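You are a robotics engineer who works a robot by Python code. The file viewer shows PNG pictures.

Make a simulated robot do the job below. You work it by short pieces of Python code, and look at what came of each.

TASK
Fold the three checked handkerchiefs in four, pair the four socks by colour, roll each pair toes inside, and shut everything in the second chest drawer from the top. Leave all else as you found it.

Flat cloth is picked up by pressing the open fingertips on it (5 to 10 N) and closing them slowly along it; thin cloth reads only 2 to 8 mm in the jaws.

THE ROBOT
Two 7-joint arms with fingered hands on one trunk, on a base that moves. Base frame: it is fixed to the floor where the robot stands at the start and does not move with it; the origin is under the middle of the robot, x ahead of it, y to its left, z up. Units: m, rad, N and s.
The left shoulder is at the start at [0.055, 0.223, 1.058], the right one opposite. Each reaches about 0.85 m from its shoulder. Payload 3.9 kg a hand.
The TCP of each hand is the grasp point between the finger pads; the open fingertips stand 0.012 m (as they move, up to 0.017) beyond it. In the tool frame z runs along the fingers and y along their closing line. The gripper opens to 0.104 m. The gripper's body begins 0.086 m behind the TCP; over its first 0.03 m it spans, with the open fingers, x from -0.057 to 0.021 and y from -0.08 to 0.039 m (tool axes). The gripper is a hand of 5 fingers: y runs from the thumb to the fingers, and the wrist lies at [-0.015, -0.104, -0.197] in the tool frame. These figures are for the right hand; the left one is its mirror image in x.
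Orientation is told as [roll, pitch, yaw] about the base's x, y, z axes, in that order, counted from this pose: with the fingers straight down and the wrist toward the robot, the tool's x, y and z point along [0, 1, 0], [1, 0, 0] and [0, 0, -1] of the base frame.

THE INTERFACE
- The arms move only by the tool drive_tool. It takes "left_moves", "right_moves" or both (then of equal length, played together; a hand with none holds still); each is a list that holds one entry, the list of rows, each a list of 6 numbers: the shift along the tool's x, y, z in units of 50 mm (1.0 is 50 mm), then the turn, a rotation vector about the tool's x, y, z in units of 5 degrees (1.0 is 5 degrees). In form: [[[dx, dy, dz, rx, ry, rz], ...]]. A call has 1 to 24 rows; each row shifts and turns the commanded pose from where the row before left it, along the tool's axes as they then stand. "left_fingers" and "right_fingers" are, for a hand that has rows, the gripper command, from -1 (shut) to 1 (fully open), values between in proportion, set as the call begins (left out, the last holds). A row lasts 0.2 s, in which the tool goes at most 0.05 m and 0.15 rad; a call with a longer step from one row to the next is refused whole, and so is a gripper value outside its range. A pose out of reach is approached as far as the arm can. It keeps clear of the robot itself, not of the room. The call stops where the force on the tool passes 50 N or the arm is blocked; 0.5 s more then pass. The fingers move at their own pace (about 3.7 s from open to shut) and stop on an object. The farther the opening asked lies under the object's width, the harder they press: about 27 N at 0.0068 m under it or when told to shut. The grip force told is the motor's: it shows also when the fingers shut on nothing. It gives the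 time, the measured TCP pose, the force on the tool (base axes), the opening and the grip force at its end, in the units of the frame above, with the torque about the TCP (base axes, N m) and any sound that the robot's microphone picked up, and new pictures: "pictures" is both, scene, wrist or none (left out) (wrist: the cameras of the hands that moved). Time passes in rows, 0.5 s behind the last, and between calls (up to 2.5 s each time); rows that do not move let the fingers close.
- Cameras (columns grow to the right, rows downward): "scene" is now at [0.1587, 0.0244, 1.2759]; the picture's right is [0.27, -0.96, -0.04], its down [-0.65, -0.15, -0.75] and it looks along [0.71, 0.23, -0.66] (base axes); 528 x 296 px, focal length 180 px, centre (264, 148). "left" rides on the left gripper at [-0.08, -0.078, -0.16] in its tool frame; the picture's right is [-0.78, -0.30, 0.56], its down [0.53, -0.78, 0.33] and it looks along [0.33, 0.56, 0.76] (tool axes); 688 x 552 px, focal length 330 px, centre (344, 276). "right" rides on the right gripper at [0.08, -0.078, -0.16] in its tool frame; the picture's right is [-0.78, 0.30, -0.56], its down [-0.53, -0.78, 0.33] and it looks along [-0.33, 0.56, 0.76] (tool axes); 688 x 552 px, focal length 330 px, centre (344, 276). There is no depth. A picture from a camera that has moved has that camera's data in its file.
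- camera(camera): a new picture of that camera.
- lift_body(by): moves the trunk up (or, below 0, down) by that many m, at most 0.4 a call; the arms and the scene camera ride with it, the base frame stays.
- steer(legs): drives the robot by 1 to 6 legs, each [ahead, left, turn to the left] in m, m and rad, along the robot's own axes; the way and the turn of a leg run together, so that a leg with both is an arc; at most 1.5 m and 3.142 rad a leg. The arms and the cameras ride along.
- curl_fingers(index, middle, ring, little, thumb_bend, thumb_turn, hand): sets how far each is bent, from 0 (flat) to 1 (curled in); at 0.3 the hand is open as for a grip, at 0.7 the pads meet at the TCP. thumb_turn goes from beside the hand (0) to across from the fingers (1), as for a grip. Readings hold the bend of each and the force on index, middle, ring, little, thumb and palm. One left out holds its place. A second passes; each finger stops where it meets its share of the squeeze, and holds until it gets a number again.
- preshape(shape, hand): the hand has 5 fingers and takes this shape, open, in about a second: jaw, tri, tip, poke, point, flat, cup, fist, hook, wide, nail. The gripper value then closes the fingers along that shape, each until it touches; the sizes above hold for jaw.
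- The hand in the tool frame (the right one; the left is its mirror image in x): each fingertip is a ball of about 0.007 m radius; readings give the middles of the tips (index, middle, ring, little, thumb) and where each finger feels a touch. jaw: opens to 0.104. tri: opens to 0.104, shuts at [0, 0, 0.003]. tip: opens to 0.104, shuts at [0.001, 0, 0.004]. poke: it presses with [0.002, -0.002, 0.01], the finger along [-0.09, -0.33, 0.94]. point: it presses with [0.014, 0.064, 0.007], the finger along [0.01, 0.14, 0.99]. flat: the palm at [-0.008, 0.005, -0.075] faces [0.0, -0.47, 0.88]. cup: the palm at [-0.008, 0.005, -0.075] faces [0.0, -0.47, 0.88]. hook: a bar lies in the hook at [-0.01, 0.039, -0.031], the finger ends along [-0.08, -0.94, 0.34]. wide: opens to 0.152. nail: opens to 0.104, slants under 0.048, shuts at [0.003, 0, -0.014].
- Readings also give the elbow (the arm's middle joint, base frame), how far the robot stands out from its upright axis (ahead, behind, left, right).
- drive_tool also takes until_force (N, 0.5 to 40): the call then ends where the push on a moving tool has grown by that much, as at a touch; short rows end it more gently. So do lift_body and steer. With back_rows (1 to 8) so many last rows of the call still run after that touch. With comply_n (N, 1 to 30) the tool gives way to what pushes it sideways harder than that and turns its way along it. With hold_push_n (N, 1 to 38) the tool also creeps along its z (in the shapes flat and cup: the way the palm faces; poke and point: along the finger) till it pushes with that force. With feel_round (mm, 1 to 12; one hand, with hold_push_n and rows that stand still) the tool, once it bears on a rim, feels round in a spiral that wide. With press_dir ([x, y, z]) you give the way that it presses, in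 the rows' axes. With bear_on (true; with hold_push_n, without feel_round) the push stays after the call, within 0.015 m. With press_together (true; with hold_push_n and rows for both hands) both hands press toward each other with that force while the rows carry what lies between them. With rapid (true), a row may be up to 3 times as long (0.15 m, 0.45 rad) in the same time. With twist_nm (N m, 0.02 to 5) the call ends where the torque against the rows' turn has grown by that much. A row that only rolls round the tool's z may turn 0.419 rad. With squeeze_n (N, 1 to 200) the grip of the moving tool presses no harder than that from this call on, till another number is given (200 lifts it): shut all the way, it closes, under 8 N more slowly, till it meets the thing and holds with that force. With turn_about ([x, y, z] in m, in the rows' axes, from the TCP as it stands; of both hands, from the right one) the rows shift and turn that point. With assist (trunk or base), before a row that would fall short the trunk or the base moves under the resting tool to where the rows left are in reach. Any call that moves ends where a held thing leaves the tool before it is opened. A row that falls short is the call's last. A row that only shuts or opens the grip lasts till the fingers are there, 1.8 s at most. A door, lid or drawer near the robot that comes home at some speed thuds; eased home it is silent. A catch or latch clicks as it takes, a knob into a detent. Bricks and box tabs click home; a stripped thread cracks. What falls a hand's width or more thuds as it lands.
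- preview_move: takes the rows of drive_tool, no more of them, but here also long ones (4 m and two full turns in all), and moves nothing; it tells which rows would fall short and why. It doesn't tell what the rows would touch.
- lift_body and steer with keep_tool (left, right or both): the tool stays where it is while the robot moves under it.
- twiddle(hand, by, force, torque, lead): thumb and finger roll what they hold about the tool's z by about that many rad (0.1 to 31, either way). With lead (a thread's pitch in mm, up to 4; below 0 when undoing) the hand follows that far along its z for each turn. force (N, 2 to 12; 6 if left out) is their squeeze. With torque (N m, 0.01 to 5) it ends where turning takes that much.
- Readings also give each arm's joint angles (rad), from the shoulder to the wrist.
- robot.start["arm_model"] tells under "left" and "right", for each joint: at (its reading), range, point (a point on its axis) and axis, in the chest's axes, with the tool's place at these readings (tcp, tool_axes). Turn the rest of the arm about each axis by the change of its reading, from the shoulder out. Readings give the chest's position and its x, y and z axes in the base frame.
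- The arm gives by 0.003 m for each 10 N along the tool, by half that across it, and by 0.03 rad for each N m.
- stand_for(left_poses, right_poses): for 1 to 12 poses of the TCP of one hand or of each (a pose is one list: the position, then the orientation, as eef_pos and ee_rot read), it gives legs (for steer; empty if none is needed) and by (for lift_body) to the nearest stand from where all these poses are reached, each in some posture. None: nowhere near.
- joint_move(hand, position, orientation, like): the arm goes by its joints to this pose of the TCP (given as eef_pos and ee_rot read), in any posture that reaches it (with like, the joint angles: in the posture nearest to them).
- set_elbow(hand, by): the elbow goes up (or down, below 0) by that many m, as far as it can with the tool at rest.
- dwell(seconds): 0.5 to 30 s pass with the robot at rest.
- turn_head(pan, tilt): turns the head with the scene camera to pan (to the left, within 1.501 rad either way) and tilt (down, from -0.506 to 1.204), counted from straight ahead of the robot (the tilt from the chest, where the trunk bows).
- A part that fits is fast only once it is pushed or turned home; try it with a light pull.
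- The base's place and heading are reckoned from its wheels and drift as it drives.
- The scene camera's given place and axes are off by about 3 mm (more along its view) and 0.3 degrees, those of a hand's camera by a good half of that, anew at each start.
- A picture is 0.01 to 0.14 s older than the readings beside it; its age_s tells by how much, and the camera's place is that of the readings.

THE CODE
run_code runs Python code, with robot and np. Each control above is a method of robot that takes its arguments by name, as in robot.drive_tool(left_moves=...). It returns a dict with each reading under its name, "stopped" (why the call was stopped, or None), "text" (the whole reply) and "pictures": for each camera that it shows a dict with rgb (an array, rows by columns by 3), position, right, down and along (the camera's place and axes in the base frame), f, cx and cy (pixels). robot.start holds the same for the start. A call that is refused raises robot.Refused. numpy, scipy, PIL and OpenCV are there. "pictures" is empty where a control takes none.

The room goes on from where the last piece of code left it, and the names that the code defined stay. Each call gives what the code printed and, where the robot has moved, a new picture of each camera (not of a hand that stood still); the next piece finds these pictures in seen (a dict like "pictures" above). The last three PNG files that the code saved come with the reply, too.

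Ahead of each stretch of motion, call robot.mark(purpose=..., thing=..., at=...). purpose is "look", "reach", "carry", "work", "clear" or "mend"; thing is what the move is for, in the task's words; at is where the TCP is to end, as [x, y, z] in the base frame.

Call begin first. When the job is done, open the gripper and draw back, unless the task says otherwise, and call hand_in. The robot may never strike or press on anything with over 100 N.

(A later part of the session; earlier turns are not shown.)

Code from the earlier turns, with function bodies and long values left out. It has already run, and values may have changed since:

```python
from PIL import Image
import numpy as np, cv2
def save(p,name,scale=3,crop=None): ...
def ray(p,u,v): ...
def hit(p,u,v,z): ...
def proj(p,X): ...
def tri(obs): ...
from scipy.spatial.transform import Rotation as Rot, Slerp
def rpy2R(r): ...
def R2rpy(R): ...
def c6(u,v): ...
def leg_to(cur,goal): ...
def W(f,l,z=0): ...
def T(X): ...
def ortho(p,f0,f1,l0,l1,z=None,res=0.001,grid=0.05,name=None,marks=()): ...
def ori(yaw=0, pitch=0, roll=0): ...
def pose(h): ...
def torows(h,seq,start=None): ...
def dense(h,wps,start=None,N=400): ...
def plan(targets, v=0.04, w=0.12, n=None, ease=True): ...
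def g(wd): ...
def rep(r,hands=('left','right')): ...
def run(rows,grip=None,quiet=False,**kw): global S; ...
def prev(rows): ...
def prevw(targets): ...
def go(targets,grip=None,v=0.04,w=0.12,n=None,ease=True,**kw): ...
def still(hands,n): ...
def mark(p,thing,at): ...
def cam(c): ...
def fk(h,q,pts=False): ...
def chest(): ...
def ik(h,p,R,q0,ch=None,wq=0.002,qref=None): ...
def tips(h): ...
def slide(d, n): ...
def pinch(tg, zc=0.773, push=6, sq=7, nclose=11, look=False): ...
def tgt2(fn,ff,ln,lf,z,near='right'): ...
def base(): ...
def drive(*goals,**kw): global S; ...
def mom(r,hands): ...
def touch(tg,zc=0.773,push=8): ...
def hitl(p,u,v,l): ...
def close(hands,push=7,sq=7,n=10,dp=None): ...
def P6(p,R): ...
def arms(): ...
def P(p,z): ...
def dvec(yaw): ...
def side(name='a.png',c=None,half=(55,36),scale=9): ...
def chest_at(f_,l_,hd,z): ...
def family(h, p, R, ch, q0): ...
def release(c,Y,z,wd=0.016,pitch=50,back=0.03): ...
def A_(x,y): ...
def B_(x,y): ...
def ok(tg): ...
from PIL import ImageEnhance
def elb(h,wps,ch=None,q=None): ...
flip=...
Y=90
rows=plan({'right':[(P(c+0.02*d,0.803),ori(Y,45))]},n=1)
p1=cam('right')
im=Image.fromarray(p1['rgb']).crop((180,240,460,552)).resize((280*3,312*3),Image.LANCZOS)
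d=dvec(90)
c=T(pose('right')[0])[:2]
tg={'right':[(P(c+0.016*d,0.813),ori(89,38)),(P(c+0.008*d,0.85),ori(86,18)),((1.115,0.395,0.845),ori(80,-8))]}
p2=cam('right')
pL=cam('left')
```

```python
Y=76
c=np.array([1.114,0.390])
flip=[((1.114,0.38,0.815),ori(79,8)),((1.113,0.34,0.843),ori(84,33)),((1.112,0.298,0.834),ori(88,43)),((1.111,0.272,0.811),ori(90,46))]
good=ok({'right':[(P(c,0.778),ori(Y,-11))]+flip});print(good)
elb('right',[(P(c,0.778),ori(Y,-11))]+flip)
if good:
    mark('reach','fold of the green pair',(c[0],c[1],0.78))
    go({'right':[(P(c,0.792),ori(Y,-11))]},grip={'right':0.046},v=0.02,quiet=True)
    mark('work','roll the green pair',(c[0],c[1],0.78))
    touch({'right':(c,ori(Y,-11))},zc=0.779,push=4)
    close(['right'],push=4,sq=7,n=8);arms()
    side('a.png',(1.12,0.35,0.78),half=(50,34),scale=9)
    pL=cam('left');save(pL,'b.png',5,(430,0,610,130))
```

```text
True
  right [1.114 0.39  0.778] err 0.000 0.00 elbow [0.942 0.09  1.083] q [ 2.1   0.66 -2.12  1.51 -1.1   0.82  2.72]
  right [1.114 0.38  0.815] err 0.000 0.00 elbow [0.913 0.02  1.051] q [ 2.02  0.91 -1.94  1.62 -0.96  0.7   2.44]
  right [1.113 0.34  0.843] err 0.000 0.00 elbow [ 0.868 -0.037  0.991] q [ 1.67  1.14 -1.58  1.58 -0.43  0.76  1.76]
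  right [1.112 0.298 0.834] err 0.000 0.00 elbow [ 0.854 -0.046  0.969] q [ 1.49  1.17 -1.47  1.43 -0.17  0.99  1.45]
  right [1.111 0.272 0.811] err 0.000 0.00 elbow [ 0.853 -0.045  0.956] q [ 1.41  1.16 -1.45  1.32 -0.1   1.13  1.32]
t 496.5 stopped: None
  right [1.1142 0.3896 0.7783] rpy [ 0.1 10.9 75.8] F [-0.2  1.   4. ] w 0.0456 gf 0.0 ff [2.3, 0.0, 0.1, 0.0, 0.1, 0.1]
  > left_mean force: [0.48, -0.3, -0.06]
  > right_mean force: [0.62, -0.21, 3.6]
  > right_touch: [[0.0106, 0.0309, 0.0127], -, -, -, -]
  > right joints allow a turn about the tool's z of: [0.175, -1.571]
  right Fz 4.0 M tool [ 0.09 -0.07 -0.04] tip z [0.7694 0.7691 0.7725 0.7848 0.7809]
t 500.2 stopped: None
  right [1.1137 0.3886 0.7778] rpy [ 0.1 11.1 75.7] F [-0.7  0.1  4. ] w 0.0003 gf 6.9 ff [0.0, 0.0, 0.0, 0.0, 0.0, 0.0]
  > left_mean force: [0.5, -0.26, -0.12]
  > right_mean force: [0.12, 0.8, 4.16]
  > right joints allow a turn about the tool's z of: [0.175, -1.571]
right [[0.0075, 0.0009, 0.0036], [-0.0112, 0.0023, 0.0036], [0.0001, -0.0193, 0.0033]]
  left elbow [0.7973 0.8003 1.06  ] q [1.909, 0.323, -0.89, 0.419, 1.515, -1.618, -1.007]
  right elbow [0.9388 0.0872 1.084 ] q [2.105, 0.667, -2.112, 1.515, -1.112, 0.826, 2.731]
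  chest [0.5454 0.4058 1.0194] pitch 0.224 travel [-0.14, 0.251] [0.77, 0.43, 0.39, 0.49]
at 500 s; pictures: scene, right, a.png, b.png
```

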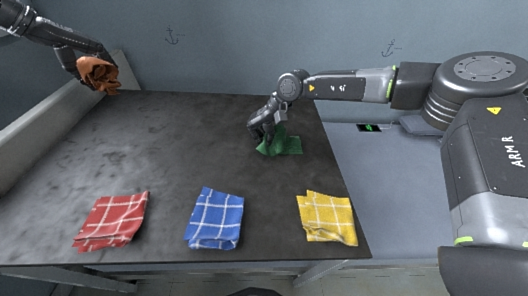

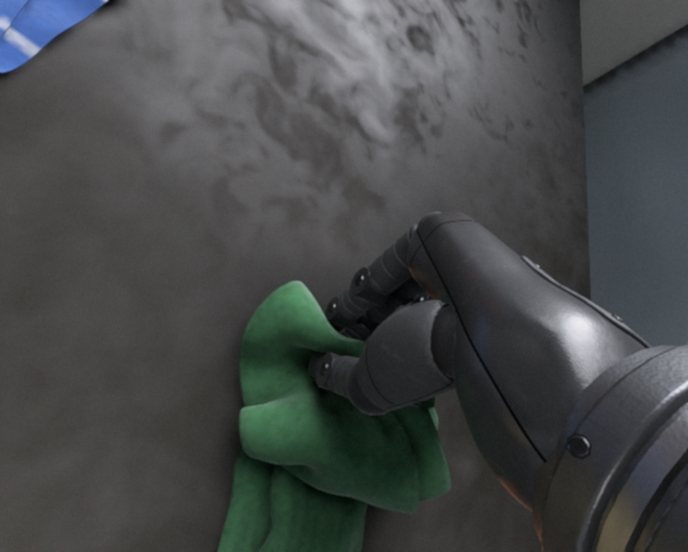

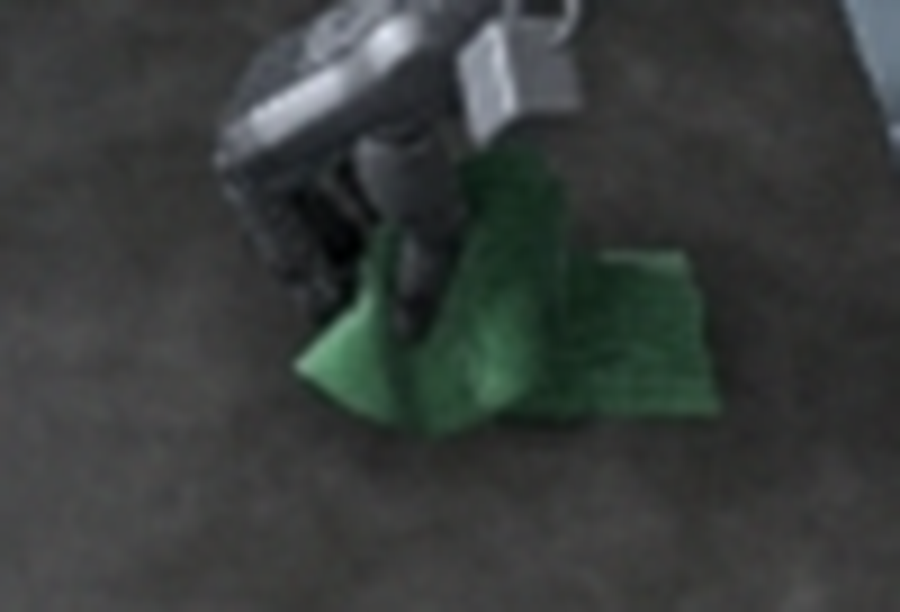

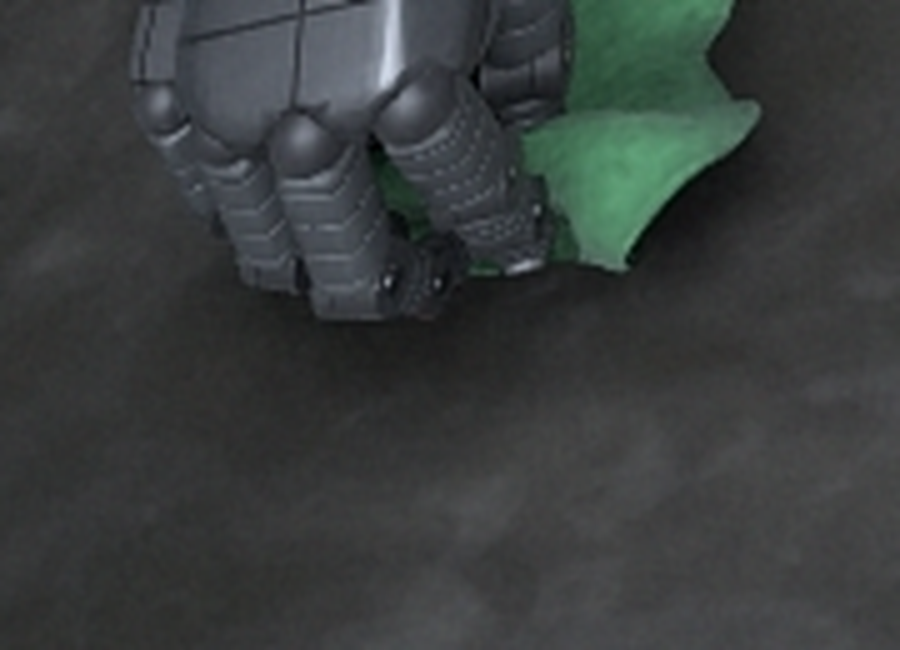

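```python
print(T(pose('right')[0]))
tg={'right':flip}
if ok(tg):
    mark('work','roll the green pair',(1.111,0.272,0.811))
    go(tg,v=0.016,w=0.12);arms()
    side('a.png',(1.12,0.30,0.78),half=(50,34),scale=9)
    p1=cam('right')
    im=Image.fromarray(p1['rgb']).crop((180,240,460,552)).resize((280*3,312*3),Image.LANCZOS); ImageEnhance.Brightness(im).enhance(1.6).save('c.png')
```

```text
[1.1137 0.3886 0.7778]
t 503.9 stopped: None
  right [1.1119 0.2719 0.8085] rpy [ -0.4 -46.2  90.4] F [-1.5  0.3  1.7] w 0.0002 gf 6.7 ff [0.1, 0.1, 0.0, 0.1, 0.0, 0.0]
  > right joints allow a turn about the tool's z of: [1.047, -4.712]
  left elbow [0.7975 0.7993 1.06  ] q [1.909, 0.321, -0.89, 0.417, 1.515, -1.618, -1.009]
  right elbow [ 0.8497 -0.0446  0.952 ] q [1.361, 1.159, -1.398, 1.312, -0.119, 1.131, 1.33]
  chest [0.5456 0.405  1.0193] pitch 0.224 travel [-0.141, 0.251] [0.77, 0.43, 0.39, 0.58]
at 504 s; pictures: scene, right, a.png, c.png
```

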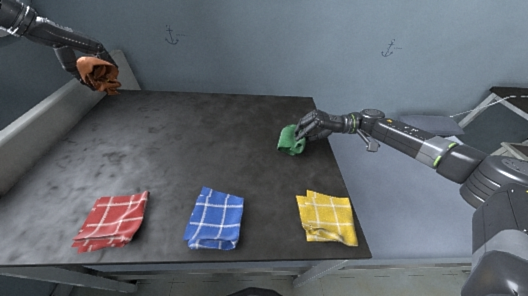

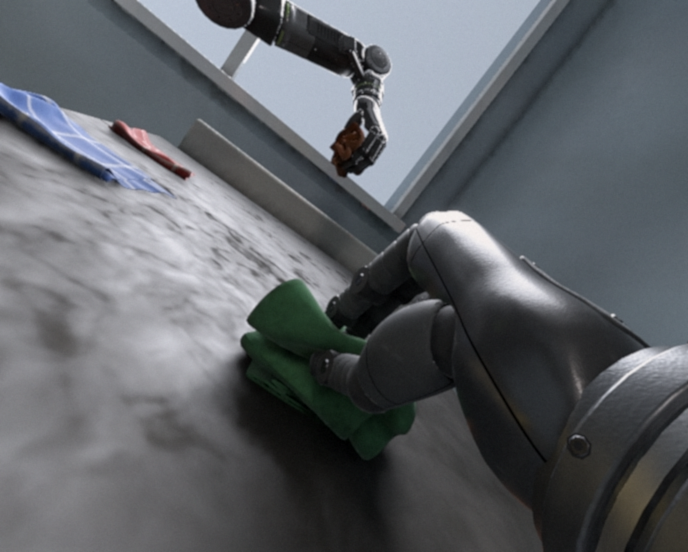

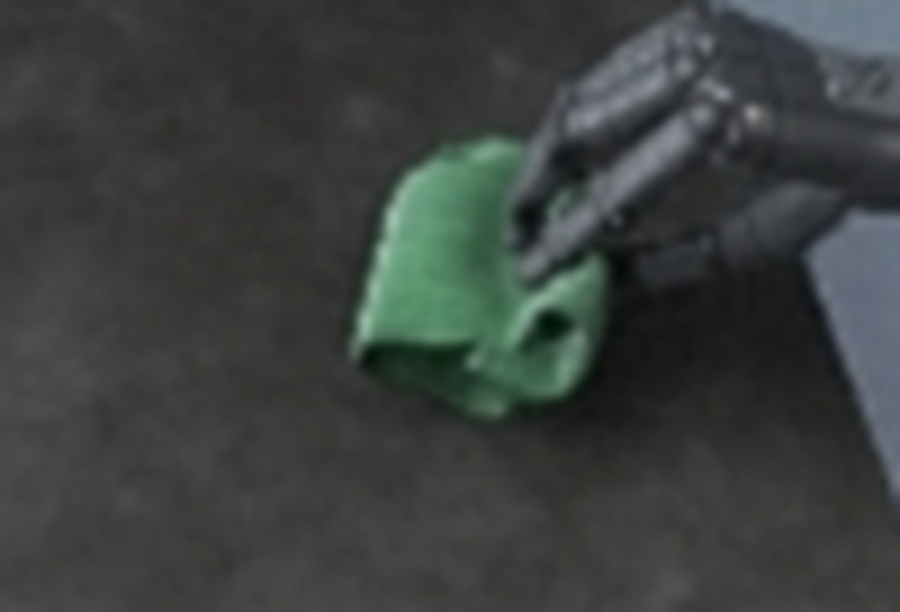

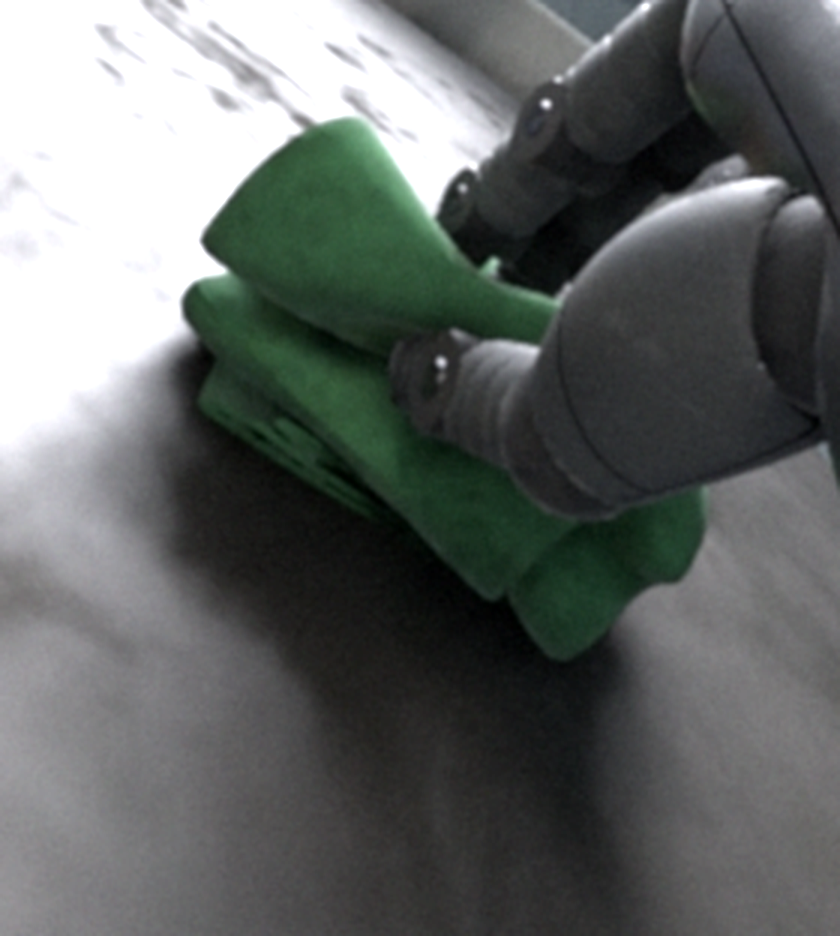

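```python
Y=90;d=dvec(90)
c=T(pose('right')[0])[:2]
rows=plan({'right':[(P(c+0.008*d,0.807),ori(Y,45))]},n=1);rows['right']+=[[0.]*6]*2
run(rows,grip={'right':0.034},quiet=True)
print(tips('right'))
side('a.png',(1.12,0.30,0.78),half=(50,34),scale=9)
p1=cam('right')
im=Image.fromarray(p1['rgb']).crop((180,240,460,552)).resize((280*3,312*3),Image.LANCZOS); ImageEnhance.Brightness(im).enhance(1.6).save('c.png')
```

```text
[[1.1064 0.2843 0.8203]
 [1.122  0.2839 0.8201]
 [1.1391 0.2808 0.8241]
 [1.1546 0.2743 0.8327]
 [1.1118 0.248  0.786 ]]
at 505 s; pictures: scene, right, a.png, c.png
```

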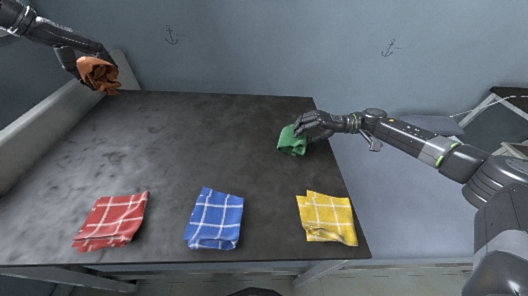

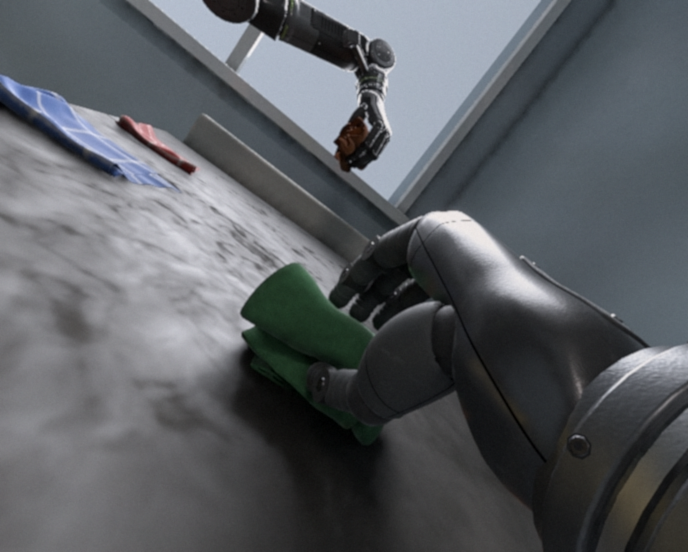

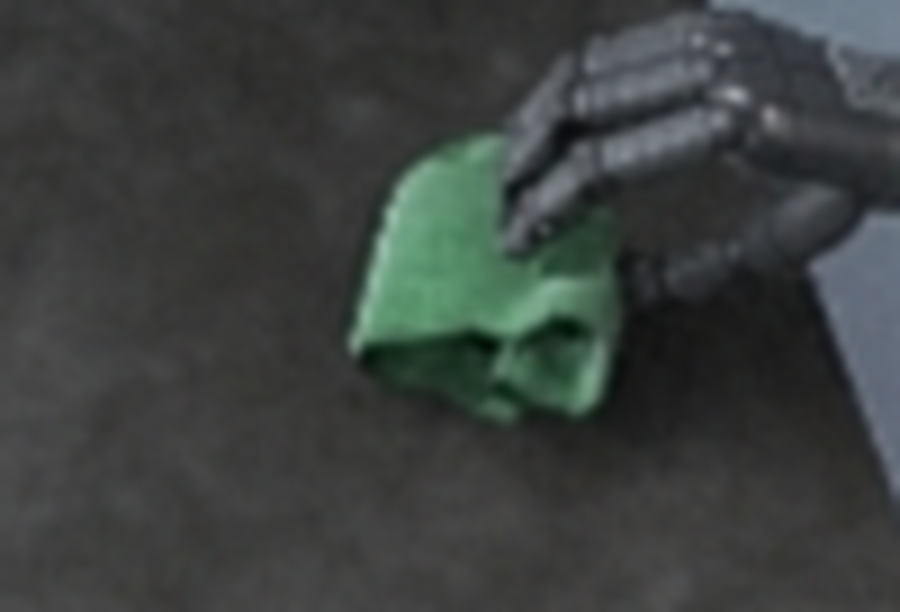

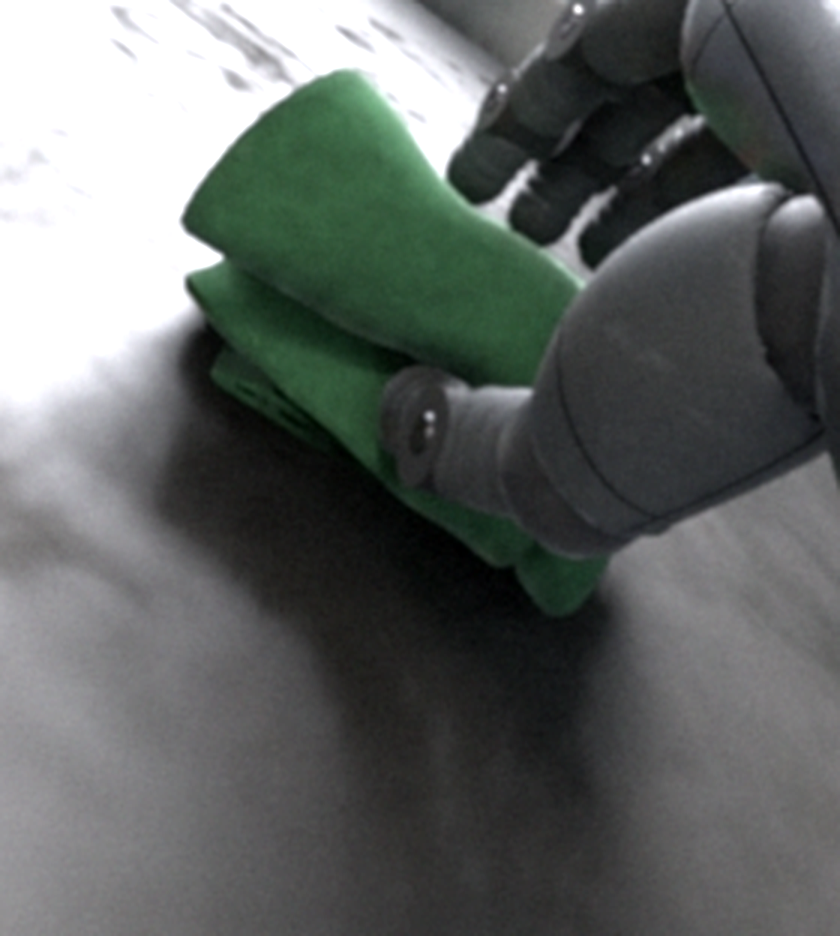

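```python
c=T(pose('right')[0])[:2]
tg={'right':[(P(c+[0,-0.018],0.817),ori(89,40)),(P(c+[-0.005,-0.022],0.865),ori(87,26)),((1.08,0.25,0.92),ori(80,18))],
    'left':[((1.125,0.798,0.955),ori(-48,1)),((1.08,0.778,0.945),ori(-38,5)),((0.996,0.737,0.92),ori(-18,12))]}
print(ok(tg))
elb('left',tg['left'])
if ok(tg):
    mark('clear','green roll',(1.08,0.25,0.92))
    go(tg,grip={'right':0.07},v=0.03,w=0.13);arms()
    p2=cam('right')
    ortho(p2,1.02,1.24,0.18,0.42,z=0.79,res=0.0003,name='c.png')
    side('a.png',(1.12,0.30,0.78),half=(50,34),scale=9)
```

```text
True
  left [1.125 0.798 0.955] err 0.000 0.00 elbow [0.79  0.816 1.042] q [ 1.85  0.38 -0.88  0.56  1.52 -1.59 -0.91]
  left [1.08  0.778 0.945] err 0.000 0.00 elbow [0.732 0.88  0.981] q [ 1.63  0.65 -0.81  1.21  1.52 -1.47 -0.45]
  left [0.996 0.737 0.92 ] err 0.000 0.00 elbow [0.64  0.926 0.934] q [ 1.34  0.93 -0.7   1.94  1.25 -1.29  0.26]
t 510.9 stopped: None
  right [1.0799 0.2504 0.9206] rpy [  0.3 -18.1  79.9] F [-0.3 -0.1  0.3] w 0.069 gf 0.0 ff [0.0, 0.0, 0.0, 0.0, 0.1, 0.0]
  left [0.9948 0.7375 0.9205] rpy [ -0.5 -12.  -17.7] F [-0.3  0.3  0.2] w 0.0145 gf 0.4 ff [0.0, 0.0, 0.1, 0.1, 0.1, 0.0]
  > left joints allow a turn about the tool's z of: [3.142, -2.793]
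  > right joints allow a turn about the tool's z of: [0.524, -5.585]
  left elbow [0.6332 0.9318 0.946 ] q [1.384, 0.956, -0.766, 1.946, 1.279, -1.253, 0.276]
  right elbow [ 0.8172 -0.0748  1.022 ] q [1.868, 1.328, -1.459, 1.705, -0.834, 1.059, 2.274]
  chest [0.5441 0.405  1.0203] pitch 0.222 travel [-0.141, 0.251] [0.61, 0.43, 0.56, 0.6]
at 512 s; pictures: scene, right, left, c.png, a.png
```

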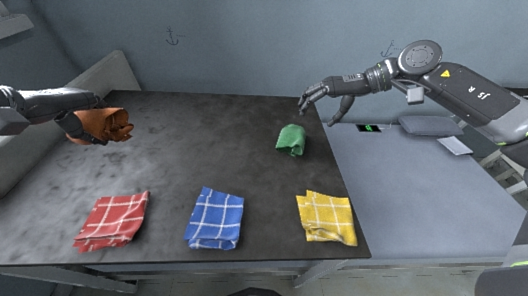

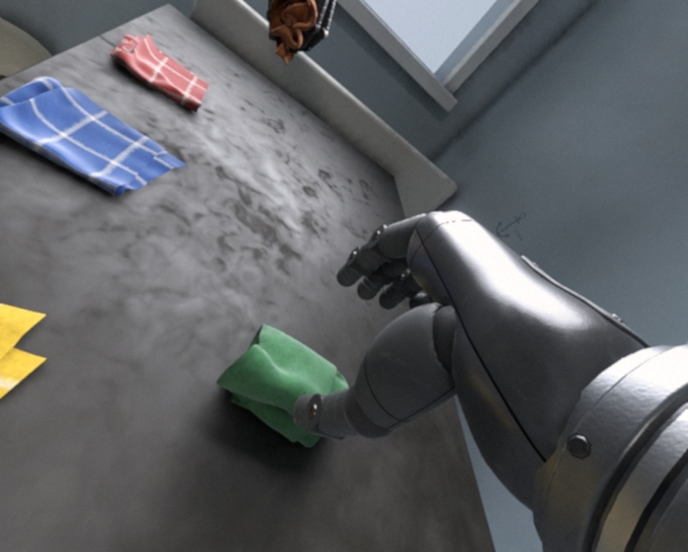

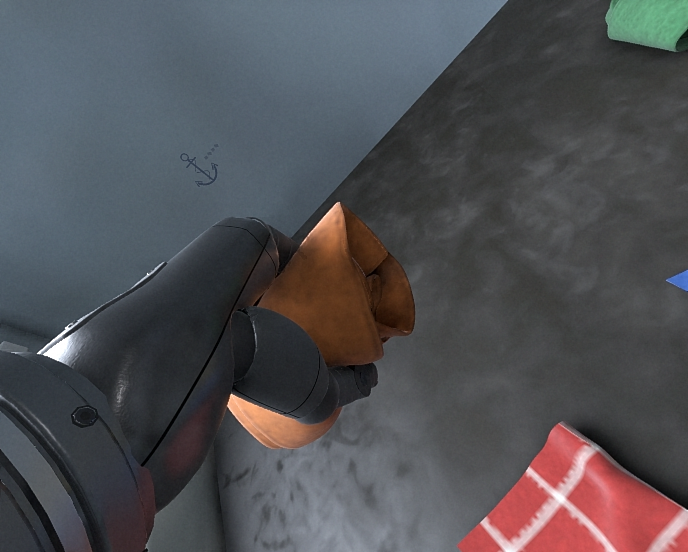

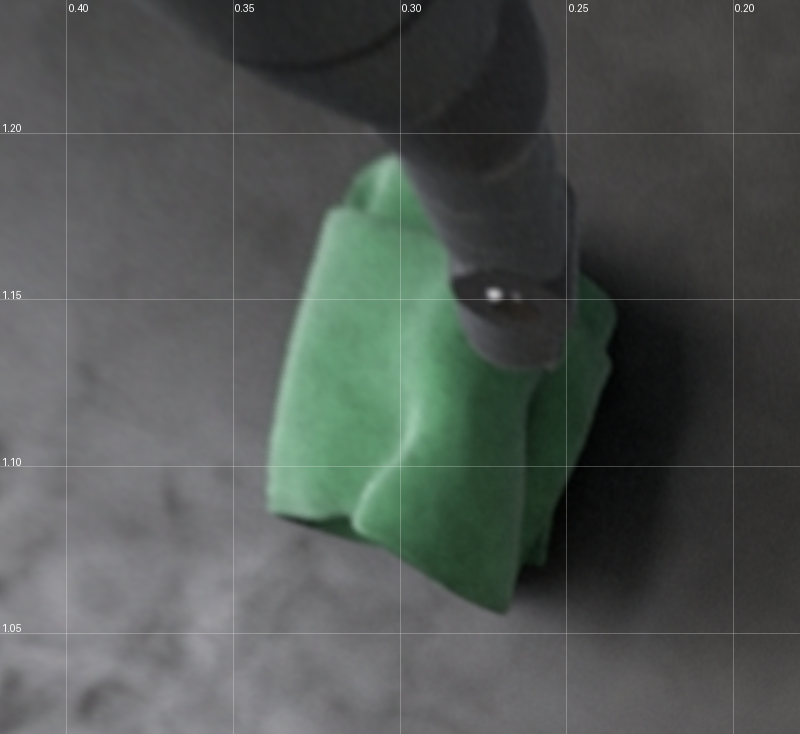

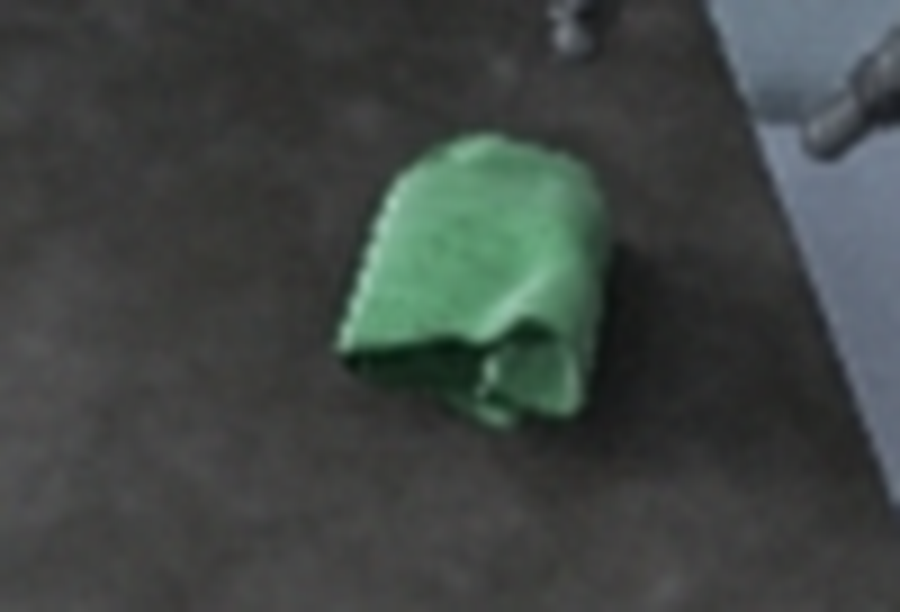

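```python
mark('carry','orange roll',(-0.15,0.68,0.92))
r=robot.turn_head(pan=0.2,tilt=0.3);S=dict(r)
r=drive((0.22,0.19,25),(0.06,0.12,90))
rep(r,['left','right'])
ps=cam('scene');save(ps,'s.png',2.5)
```

```text
base [ 0.0565  0.125  89.6106] None [0.61, 0.44, 0.56, 0.6]
t 518.4 stopped: None
  left [-0.1382  0.6814  0.9205] rpy [ -0.4 -11.9  56.3] F [ 0.2 -0.3 -0.1] w 0.0145 gf 0.8 ff [0.1, 0.0, 0.0, 0.0, 0.0, 0.0]
  right [0.354  0.6292 0.9209] rpy [  0.4 -18.1 154. ] F [ 0.  -0.5  0.6] w 0.069 gf 0.0 ff [0.0, 0.0, 0.0, 0.0, 0.0, 0.0]
at 519 s; pictures: scene, right, left, s.png
```

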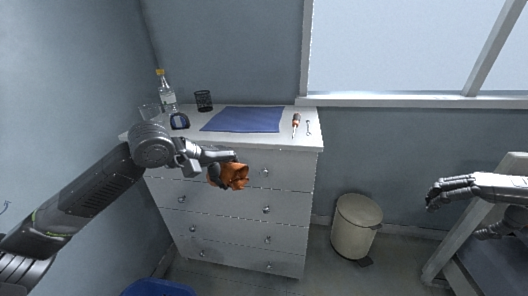

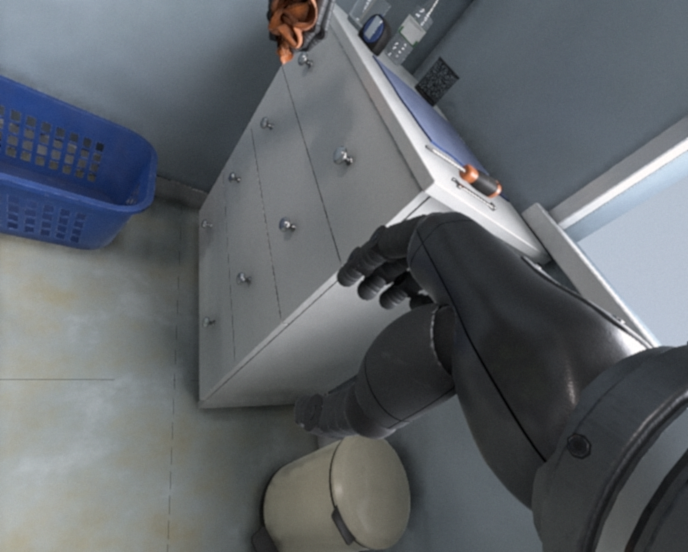

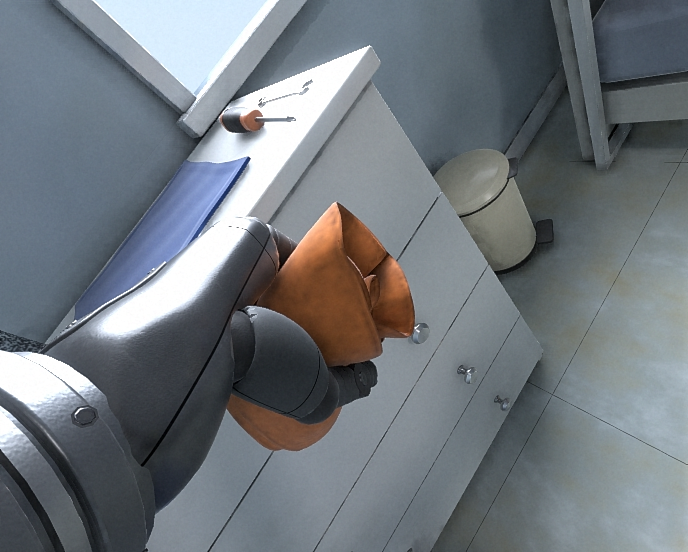

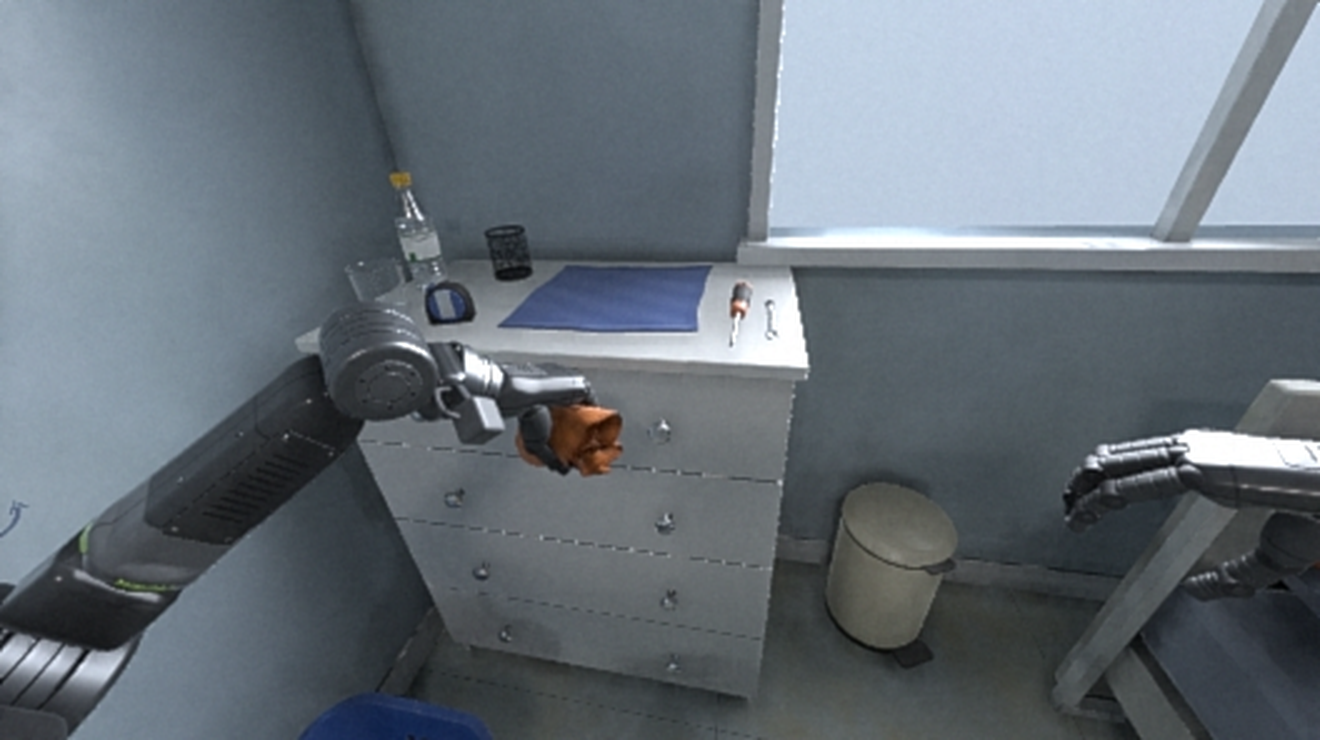

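```python
pR=cam('right');pL=cam('left');pS=ps
save(pR,'a.png',5,(220,100,380,300)); save(pL,'b.png',5,(380,290,540,430)); save(pS,'c.png',8,(170,155,330,235))
```

```text
at 520 s; pictures: a.png, b.png, c.png
```

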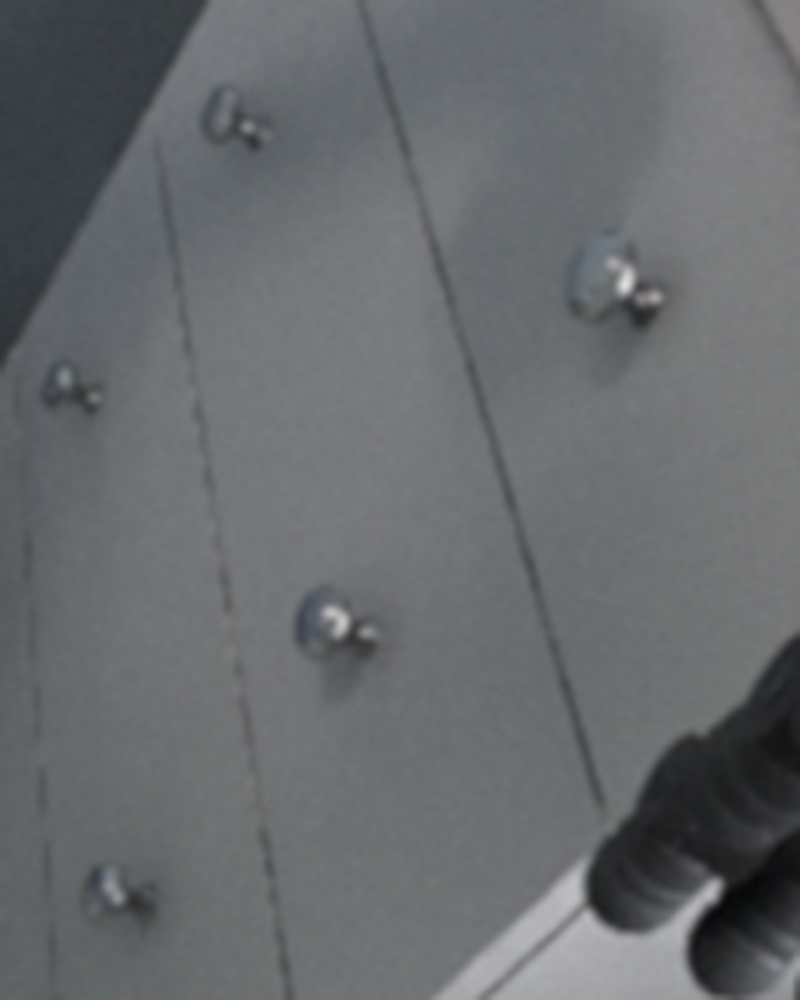

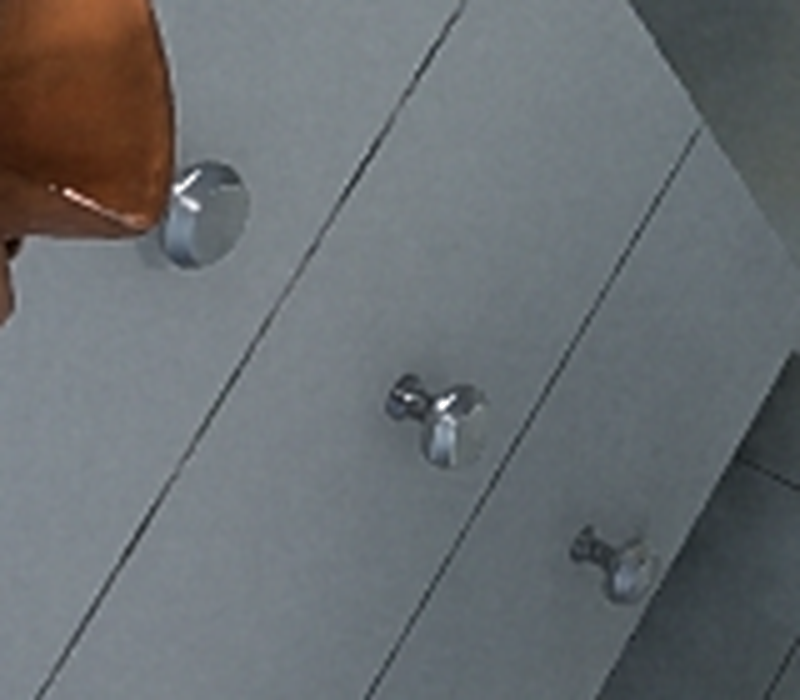

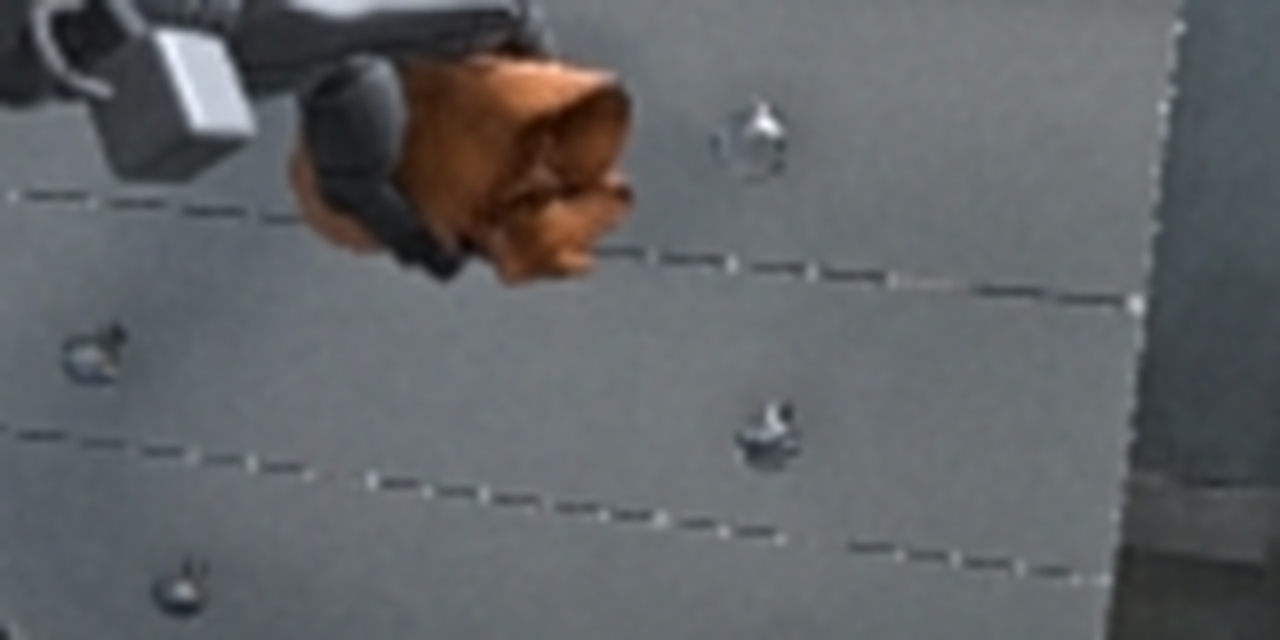

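```python
Ra=lambda x,y:(pR,220+x/5,100+y/5); Lb=lambda x,y:(pL,380+x/5,290+y/5); Sc=lambda x,y:(pS,170+x/8,155+y/8)
K={}
for nm,obs in {'k2r':[Ra(323,623),Lb(204,214),Sc(768,440)],'k2r RL':[Ra(323,623),Lb(204,214)],'k3r':[Ra(105,893),Lb(456,426)],'k3r base':[Ra(146,903),Lb(404,397)],'k1r':[Ra(602,277),Sc(752,143)],'k2l':[Ra(222,114),Sc(92,360)],'k3l':[Ra(60,383),Sc(180,594)],
    'gap12 r':[Ra(604,815),(pL,441,193),Sc(1143,303)],'gap23 r':[(pL,488,266),Sc(1112,581),(pR,281,322)],'top corner':[(pL,371,45),(pR,434,180),(pS,806/2.5,368/2.5)],'floor corner':[(pR,200,405),(pS,752/2.5,697/2.5)]}.items():
    X,e=tri(obs);K[nm]=T(X);print(nm,T(X),e)
print('k2r base',T(hitl(pR,220+368/5,100+637/5,K['k3r base'][1])) if True else '')
for u,v in [(157,160),(152,203),(130,213),(0,187),(0,75),(140,132)]:
    print('basket rim',T(hit(pR,u,v,0.25)),T(hit(pR,u,v,0.28)))
for u,v in [(100,248),(0,233)]: print('basket foot',T(hit(pR,u,v,0.0)))
```

```text
k2r [-0.0818  0.8395  0.6356] [array([0.8, 0.3]), array([-0.1, -2.8]), array([-1.1,  0.8])]
k2r RL [-0.0851  0.8392  0.6329] [array([-0.2,  0. ]), array([-0.2, -0.2])]
k3r [-0.0854  0.8384  0.4205] [array([-0.1, -0. ]), array([-0.2, -0.1])]
k3r base [-0.0858  0.862   0.4189] [array([ 0., -0.]), array([-0., -0.])]
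k1r [-0.0764  0.8365  0.837 ] [array([ 1.3, -0.3]), array([-0.1,  0.7])]
k2l [-0.4722  0.8357  0.6423] [array([ 0.6, -0.1]), array([-0.1,  0.4])]
k3l [-0.4701  0.8335  0.436 ] [array([ 0.6, -0.1]), array([-0.1,  0.4])]
gap12 r [0.0987 0.8614 0.739 ] [array([1.3, 1.7]), array([ 1.7, -4.4]), array([-2.3,  0.5])]
gap23 r [0.1003 0.863  0.5303] [array([ 1.4, -3.2]), array([-1.9,  0.3]), array([0.8, 1.3])]
top corner [0.1137 0.8522 0.9491] [array([ 0.8, -4.6]), array([0.9, 1.7]), array([-1.5,  0.5])]
floor corner [0.1008 0.8798 0.0378] [array([ 1.2, -0.4]), array([0.1, 0.7])]
k2r base [-0.8269 -0.2577  0.6343]
basket rim [-0.6636  0.659   0.25  ] [-0.6226  0.6532  0.28  ]
basket rim [-0.4469  0.6579  0.25  ] [-0.414   0.6521  0.28  ]
basket rim [-0.3791  0.6059  0.25  ] [-0.3487  0.6021  0.28  ]
basket rim [-0.347   0.3487  0.25  ] [-0.3178  0.3546  0.28  ]
basket rim [-0.775   0.2503  0.25  ] [-0.7297  0.2598  0.28  ]
basket rim [-0.7822  0.5981  0.25  ] [-0.7367  0.5946  0.28  ]
basket foot [-0.4357  0.5707  0.    ]
basket foot [-0.4144  0.3406  0.    ]
at 520 s; pictures: none, as the robot has not moved
```

```python
def knobR(roll,tilt=0,yaw=90):
    # fingers toward the chest, tilted down by tilt; roll 0 = palm down, 90 = palm to the left
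    return ori(yaw,90-tilt)@Rot.from_euler('z',np.radians(roll)).as_matrix()
R_=knobR(45);print('y axis',T(R_[:,1]),'z',T(R_[:,2]))
res=[]
for fb,lb,hd in [(0.05,0.20,90),(0.05,0.20,108),(0.04,0.25,105)]:
  for z in (0.90,0.96):
    ch=chest_at(fb,lb,hd,z)
    for roll in (-20,0,25,50):
      for tilt in (0,15):
        q=np.array([0.6,0.3,-0.5,1.2,0.5,-0.5,0.0]);s='';worst=0
        for l in (0.843,0.70,0.56):
            q,ep,er=ik('right',W(-0.085,l,0.633),knobR(roll,tilt),q,ch)
            worst=max(worst,ep)
            if l!=0.70: s+=' | e %.3f q %s'%(ep,q.round(1))
        if worst<0.002: print(fb,lb,hd,z,'roll',roll,'tilt',tilt,s)
```

```text
y axis [0.7071 0.     0.7071] z [ 0.  1. -0.]
0.05 0.2 90 0.9 roll -20 tilt 0  | e 0.000 q [ 0.6 -0.4 -0.5  1.1  0.2  0.8 -1. ] | e 0.000 q [-0.1 -0.2 -0.9  1.6  0.1  1.  -1.2]
0.05 0.2 90 0.9 roll -20 tilt 15  | e 0.000 q [ 0.5 -0.4 -0.6  1.4  0.7  0.5 -1.4] | e 0.000 q [-0.1 -0.1 -1.   1.8  0.5  0.8 -1.6]
0.05 0.2 90 0.9 roll 0 tilt 0  | e 0.000 q [ 0.7 -0.4 -0.7  0.9  0.6  1.1 -0.9] | e 0.000 q [ 0.1 -0.2 -1.1  1.5  0.5  1.3 -1.2]
0.05 0.2 90 0.9 roll 0 tilt 15  | e 0.000 q [ 0.6 -0.4 -0.7  1.2  0.9  0.8 -1.2] | e 0.000 q [ 0.  -0.2 -1.1  1.7  0.7  1.1 -1.4]
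0.05 0.2 90 0.9 roll 25 tilt 0  | e 0.001 q [ 1.1 -0.4 -1.4  0.7  1.6  1.7 -0.7] | e 0.000 q [ 0.6 -0.2 -1.7  1.3  1.2  2.  -1.2]
0.05 0.2 90 0.9 roll 25 tilt 15  | e 0.000 q [ 0.8 -0.4 -1.   1.   1.4  1.3 -1. ] | e 0.000 q [ 0.3 -0.2 -1.4  1.5  1.1  1.6 -1.3]
0.05 0.2 90 0.96 roll -20 tilt 0  | e 0.000 q [ 0.8 -0.4 -0.6  0.6  0.4  1.1 -0.9] | e 0.000 q [-0.  -0.2 -0.9  1.4  0.3  1.1 -1.2]
0.05 0.2 90 0.96 roll -20 tilt 15  | e 0.000 q [ 0.6 -0.4 -0.5  1.   0.5  0.7 -1.1] | e 0.000 q [-0.2 -0.2 -0.9  1.6  0.4  0.8 -1.3]
0.05 0.2 90 0.96 roll 0 tilt 15  | e 0.000 q [ 0.7 -0.4 -0.8  0.8  0.9  1.  -1. ] | e 0.000 q [ 0.  -0.2 -1.1  1.4  0.8  1.2 -1.3]
0.05 0.2 108 0.9 roll -20 tilt 0  | e 0.000 q [ 0.4 -0.3 -0.2  1.5  0.2  0.7 -0.9] | e 0.000 q [-0.3 -0.3 -0.6  1.8  0.   1.  -1.1]
0.05 0.2 108 0.9 roll -20 tilt 15  | e 0.000 q [ 0.8  0.3 -1.   1.7 -1.5 -1.1  1.3] | e 0.000 q [ 0.4  0.2 -1.4  1.9 -1.9 -1.4  1.1]
0.05 0.2 108 0.9 roll 0 tilt 0  | e 0.000 q [ 0.5 -0.3 -0.2  1.3  0.3  0.9 -0.8] | e 0.000 q [-0.2 -0.3 -0.6  1.6  0.1  1.3 -0.9]
0.05 0.2 108 0.9 roll 0 tilt 15  | e 0.000 q [ 0.9  0.2 -1.1  1.6 -1.5 -1.4  1.6] | e 0.000 q [ 0.4  0.1 -1.5  1.8 -2.  -1.7  1.4]
0.05 0.2 108 0.9 roll 25 tilt 0  | e 0.000 q [ 0.6 -0.4 -0.3  1.2  0.6  1.2 -0.6] | e 0.000 q [-0.1 -0.3 -0.7  1.5  0.4  1.5 -0.8]
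0.05 0.2 108 0.9 roll 25 tilt 15  | e 0.000 q [ 0.9  0.1 -1.1  1.4 -1.5 -1.6  2. ] | e 0.000 q [ 0.5 -0.1 -1.5  1.7 -1.9 -2.   1.7]
0.05 0.2 108 0.9 roll 50 tilt 0  | e 0.000 q [ 0.7 -0.4 -0.4  1.1  0.9  1.4 -0.4] | e 0.000 q [ 0.1 -0.4 -0.9  1.4  0.7  1.7 -0.6]
0.05 0.2 108 0.9 roll 50 tilt 15  | e 0.000 q [ 0.6 -0.4 -0.5  1.3  1.2  1.3 -0.8] | e 0.000 q [ 0.  -0.3 -1.   1.6  0.9  1.7 -0.8]
0.05 0.2 108 0.96 roll -20 tilt 0  | e 0.000 q [ 0.5 -0.2 -0.3  1.1  0.2  0.9 -0.9] | e 0.000 q [-0.2 -0.2 -0.6  1.5  0.1  1.2 -1.1]
0.05 0.2 108 0.96 roll -20 tilt 15  | e 0.000 q [ 0.4 -0.3 -0.1  1.4  0.2  0.5 -0.9] | e 0.000 q [-0.4 -0.3 -0.5  1.7  0.1  0.9 -1.1]
0.05 0.2 108 0.96 roll 0 tilt 0  | e 0.000 q [ 0.6 -0.3 -0.2  0.9  0.4  1.2 -0.7] | e 0.000 q [-0.1 -0.3 -0.6  1.4  0.2  1.4 -0.9]
0.05 0.2 108 0.96 roll 0 tilt 15  | e 0.000 q [ 0.9  0.2 -1.2  1.2 -1.4 -1.4  1.9] | e 0.000 q [ 0.5  0.1 -1.5  1.6 -1.8 -1.8  1.5]
0.05 0.2 108 0.96 roll 25 tilt 0  | e 0.000 q [ 0.7 -0.4 -0.2  0.7  0.5  1.4 -0.4] | e 0.000 q [-0.  -0.4 -0.6  1.2  0.4  1.6 -0.6]
0.05 0.2 108 0.96 roll 25 tilt 15  | e 0.000 q [ 0.5 -0.4 -0.3  1.1  0.8  1.1 -0.7] | e 0.000 q [-0.1 -0.4 -0.7  1.4  0.6  1.4 -0.8]
0.05 0.2 108 0.96 roll 50 tilt 0  | e 0.000 q [ 0.8 -0.4 -0.4  0.5  1.1  1.6 -0.2] | e 0.000 q [ 0.1 -0.4 -0.8  1.1  0.8  1.9 -0.4]
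0.05 0.2 108 0.96 roll 50 tilt 15  | e 0.000 q [ 0.7 -0.4 -0.4  0.9  1.2  1.4 -0.5] | e 0.000 q [ 0.  -0.4 -0.9  1.4  1.   1.7 -0.6]
0.04 0.25 105 0.9 roll -20 tilt 0  | e 0.000 q [ 0.3 -0.3 -0.3  1.6  0.1  0.7 -0.9] | e 0.000 q [-0.4 -0.2 -0.7  1.7 -0.   1.1 -1.2]
0.04 0.25 105 0.9 roll -20 tilt 15  | e 0.000 q [ 0.7  0.3 -1.1  1.8 -1.5 -1.1  1.3] | e 0.000 q [ 0.3  0.2 -1.5  1.9 -2.  -1.5  1.1]
0.04 0.25 105 0.9 roll 0 tilt 0  | e 0.000 q [ 0.4 -0.3 -0.3  1.4  0.2  0.9 -0.8] | e 0.000 q [-0.3 -0.3 -0.7  1.6  0.1  1.4 -0.9]
0.04 0.25 105 0.9 roll 0 tilt 15  | e 0.000 q [ 0.3 -0.4 -0.4  1.6  0.6  0.7 -1.1] | e 0.000 q [-0.3 -0.2 -0.9  1.8  0.4  1.2 -1.2]
0.04 0.25 105 0.9 roll 25 tilt 0  | e 0.000 q [ 0.5 -0.4 -0.4  1.3  0.6  1.2 -0.7] | e 0.000 q [-0.2 -0.3 -0.9  1.5  0.3  1.6 -0.8]
0.04 0.25 105 0.9 roll 25 tilt 15  | e 0.000 q [ 0.4 -0.4 -0.5  1.5  0.9  1.  -1. ] | e 0.000 q [-0.2 -0.3 -1.   1.6  0.6  1.5 -1. ]
0.04 0.25 105 0.9 roll 50 tilt 0  | e 0.000 q [ 0.6 -0.4 -0.6  1.2  0.9  1.4 -0.5] | e 0.000 q [-0.  -0.3 -1.   1.4  0.6  1.8 -0.6]
0.04 0.25 105 0.9 roll 50 tilt 15  | e 0.000 q [ 0.5 -0.4 -0.6  1.4  1.2  1.4 -0.8] | e 0.000 q [-0.  -0.3 -1.1  1.6  0.8  1.8 -0.8]
0.04 0.25 105 0.96 roll -20 tilt 0  | e 0.000 q [ 0.4 -0.2 -0.3  1.2  0.2  0.9 -0.9] | e 0.000 q [-0.3 -0.2 -0.6  1.5  0.   1.2 -1.1]
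0.04 0.25 105 0.96 roll -20 tilt 15  | e 0.000 q [ 0.2 -0.4 -0.2  1.5  0.1  0.5 -0.9] | e 0.000 q [-0.5 -0.3 -0.6  1.7  0.   1.  -1.1]
0.04 0.25 105 0.96 roll 0 tilt 0  | e 0.000 q [ 0.4 -0.3 -0.3  1.   0.3  1.2 -0.7] | e 0.000 q [-0.2 -0.3 -0.6  1.3  0.1  1.5 -0.9]
0.04 0.25 105 0.96 roll 0 tilt 15  | e 0.000 q [ 0.3 -0.4 -0.3  1.3  0.5  0.8 -0.9] | e 0.000 q [-0.4 -0.3 -0.7  1.6  0.3  1.2 -1. ]
0.04 0.25 105 0.96 roll 25 tilt 0  | e 0.000 q [ 0.5 -0.4 -0.3  0.8  0.6  1.4 -0.5] | e 0.000 q [-0.1 -0.4 -0.7  1.2  0.4  1.7 -0.6]
0.04 0.25 105 0.96 roll 25 tilt 15  | e 0.000 q [ 0.4 -0.4 -0.4  1.2  0.8  1.1 -0.8] | e 0.000 q [-0.2 -0.3 -0.8  1.4  0.6  1.5 -0.8]
0.04 0.25 105 0.96 roll 50 tilt 0  | e 0.000 q [ 0.6 -0.4 -0.6  0.8  1.   1.6 -0.3] | e 0.000 q [ 0.  -0.4 -0.9  1.1  0.8  1.9 -0.4]
0.04 0.25 105 0.96 roll 50 tilt 15  | e 0.000 q [ 0.5 -0.4 -0.6  1.1  1.2  1.4 -0.6] | e 0.000 q [-0.1 -0.3 -1.   1.4  0.9  1.8 -0.6]
at 520 s; pictures: none, as the robot has not moved
```

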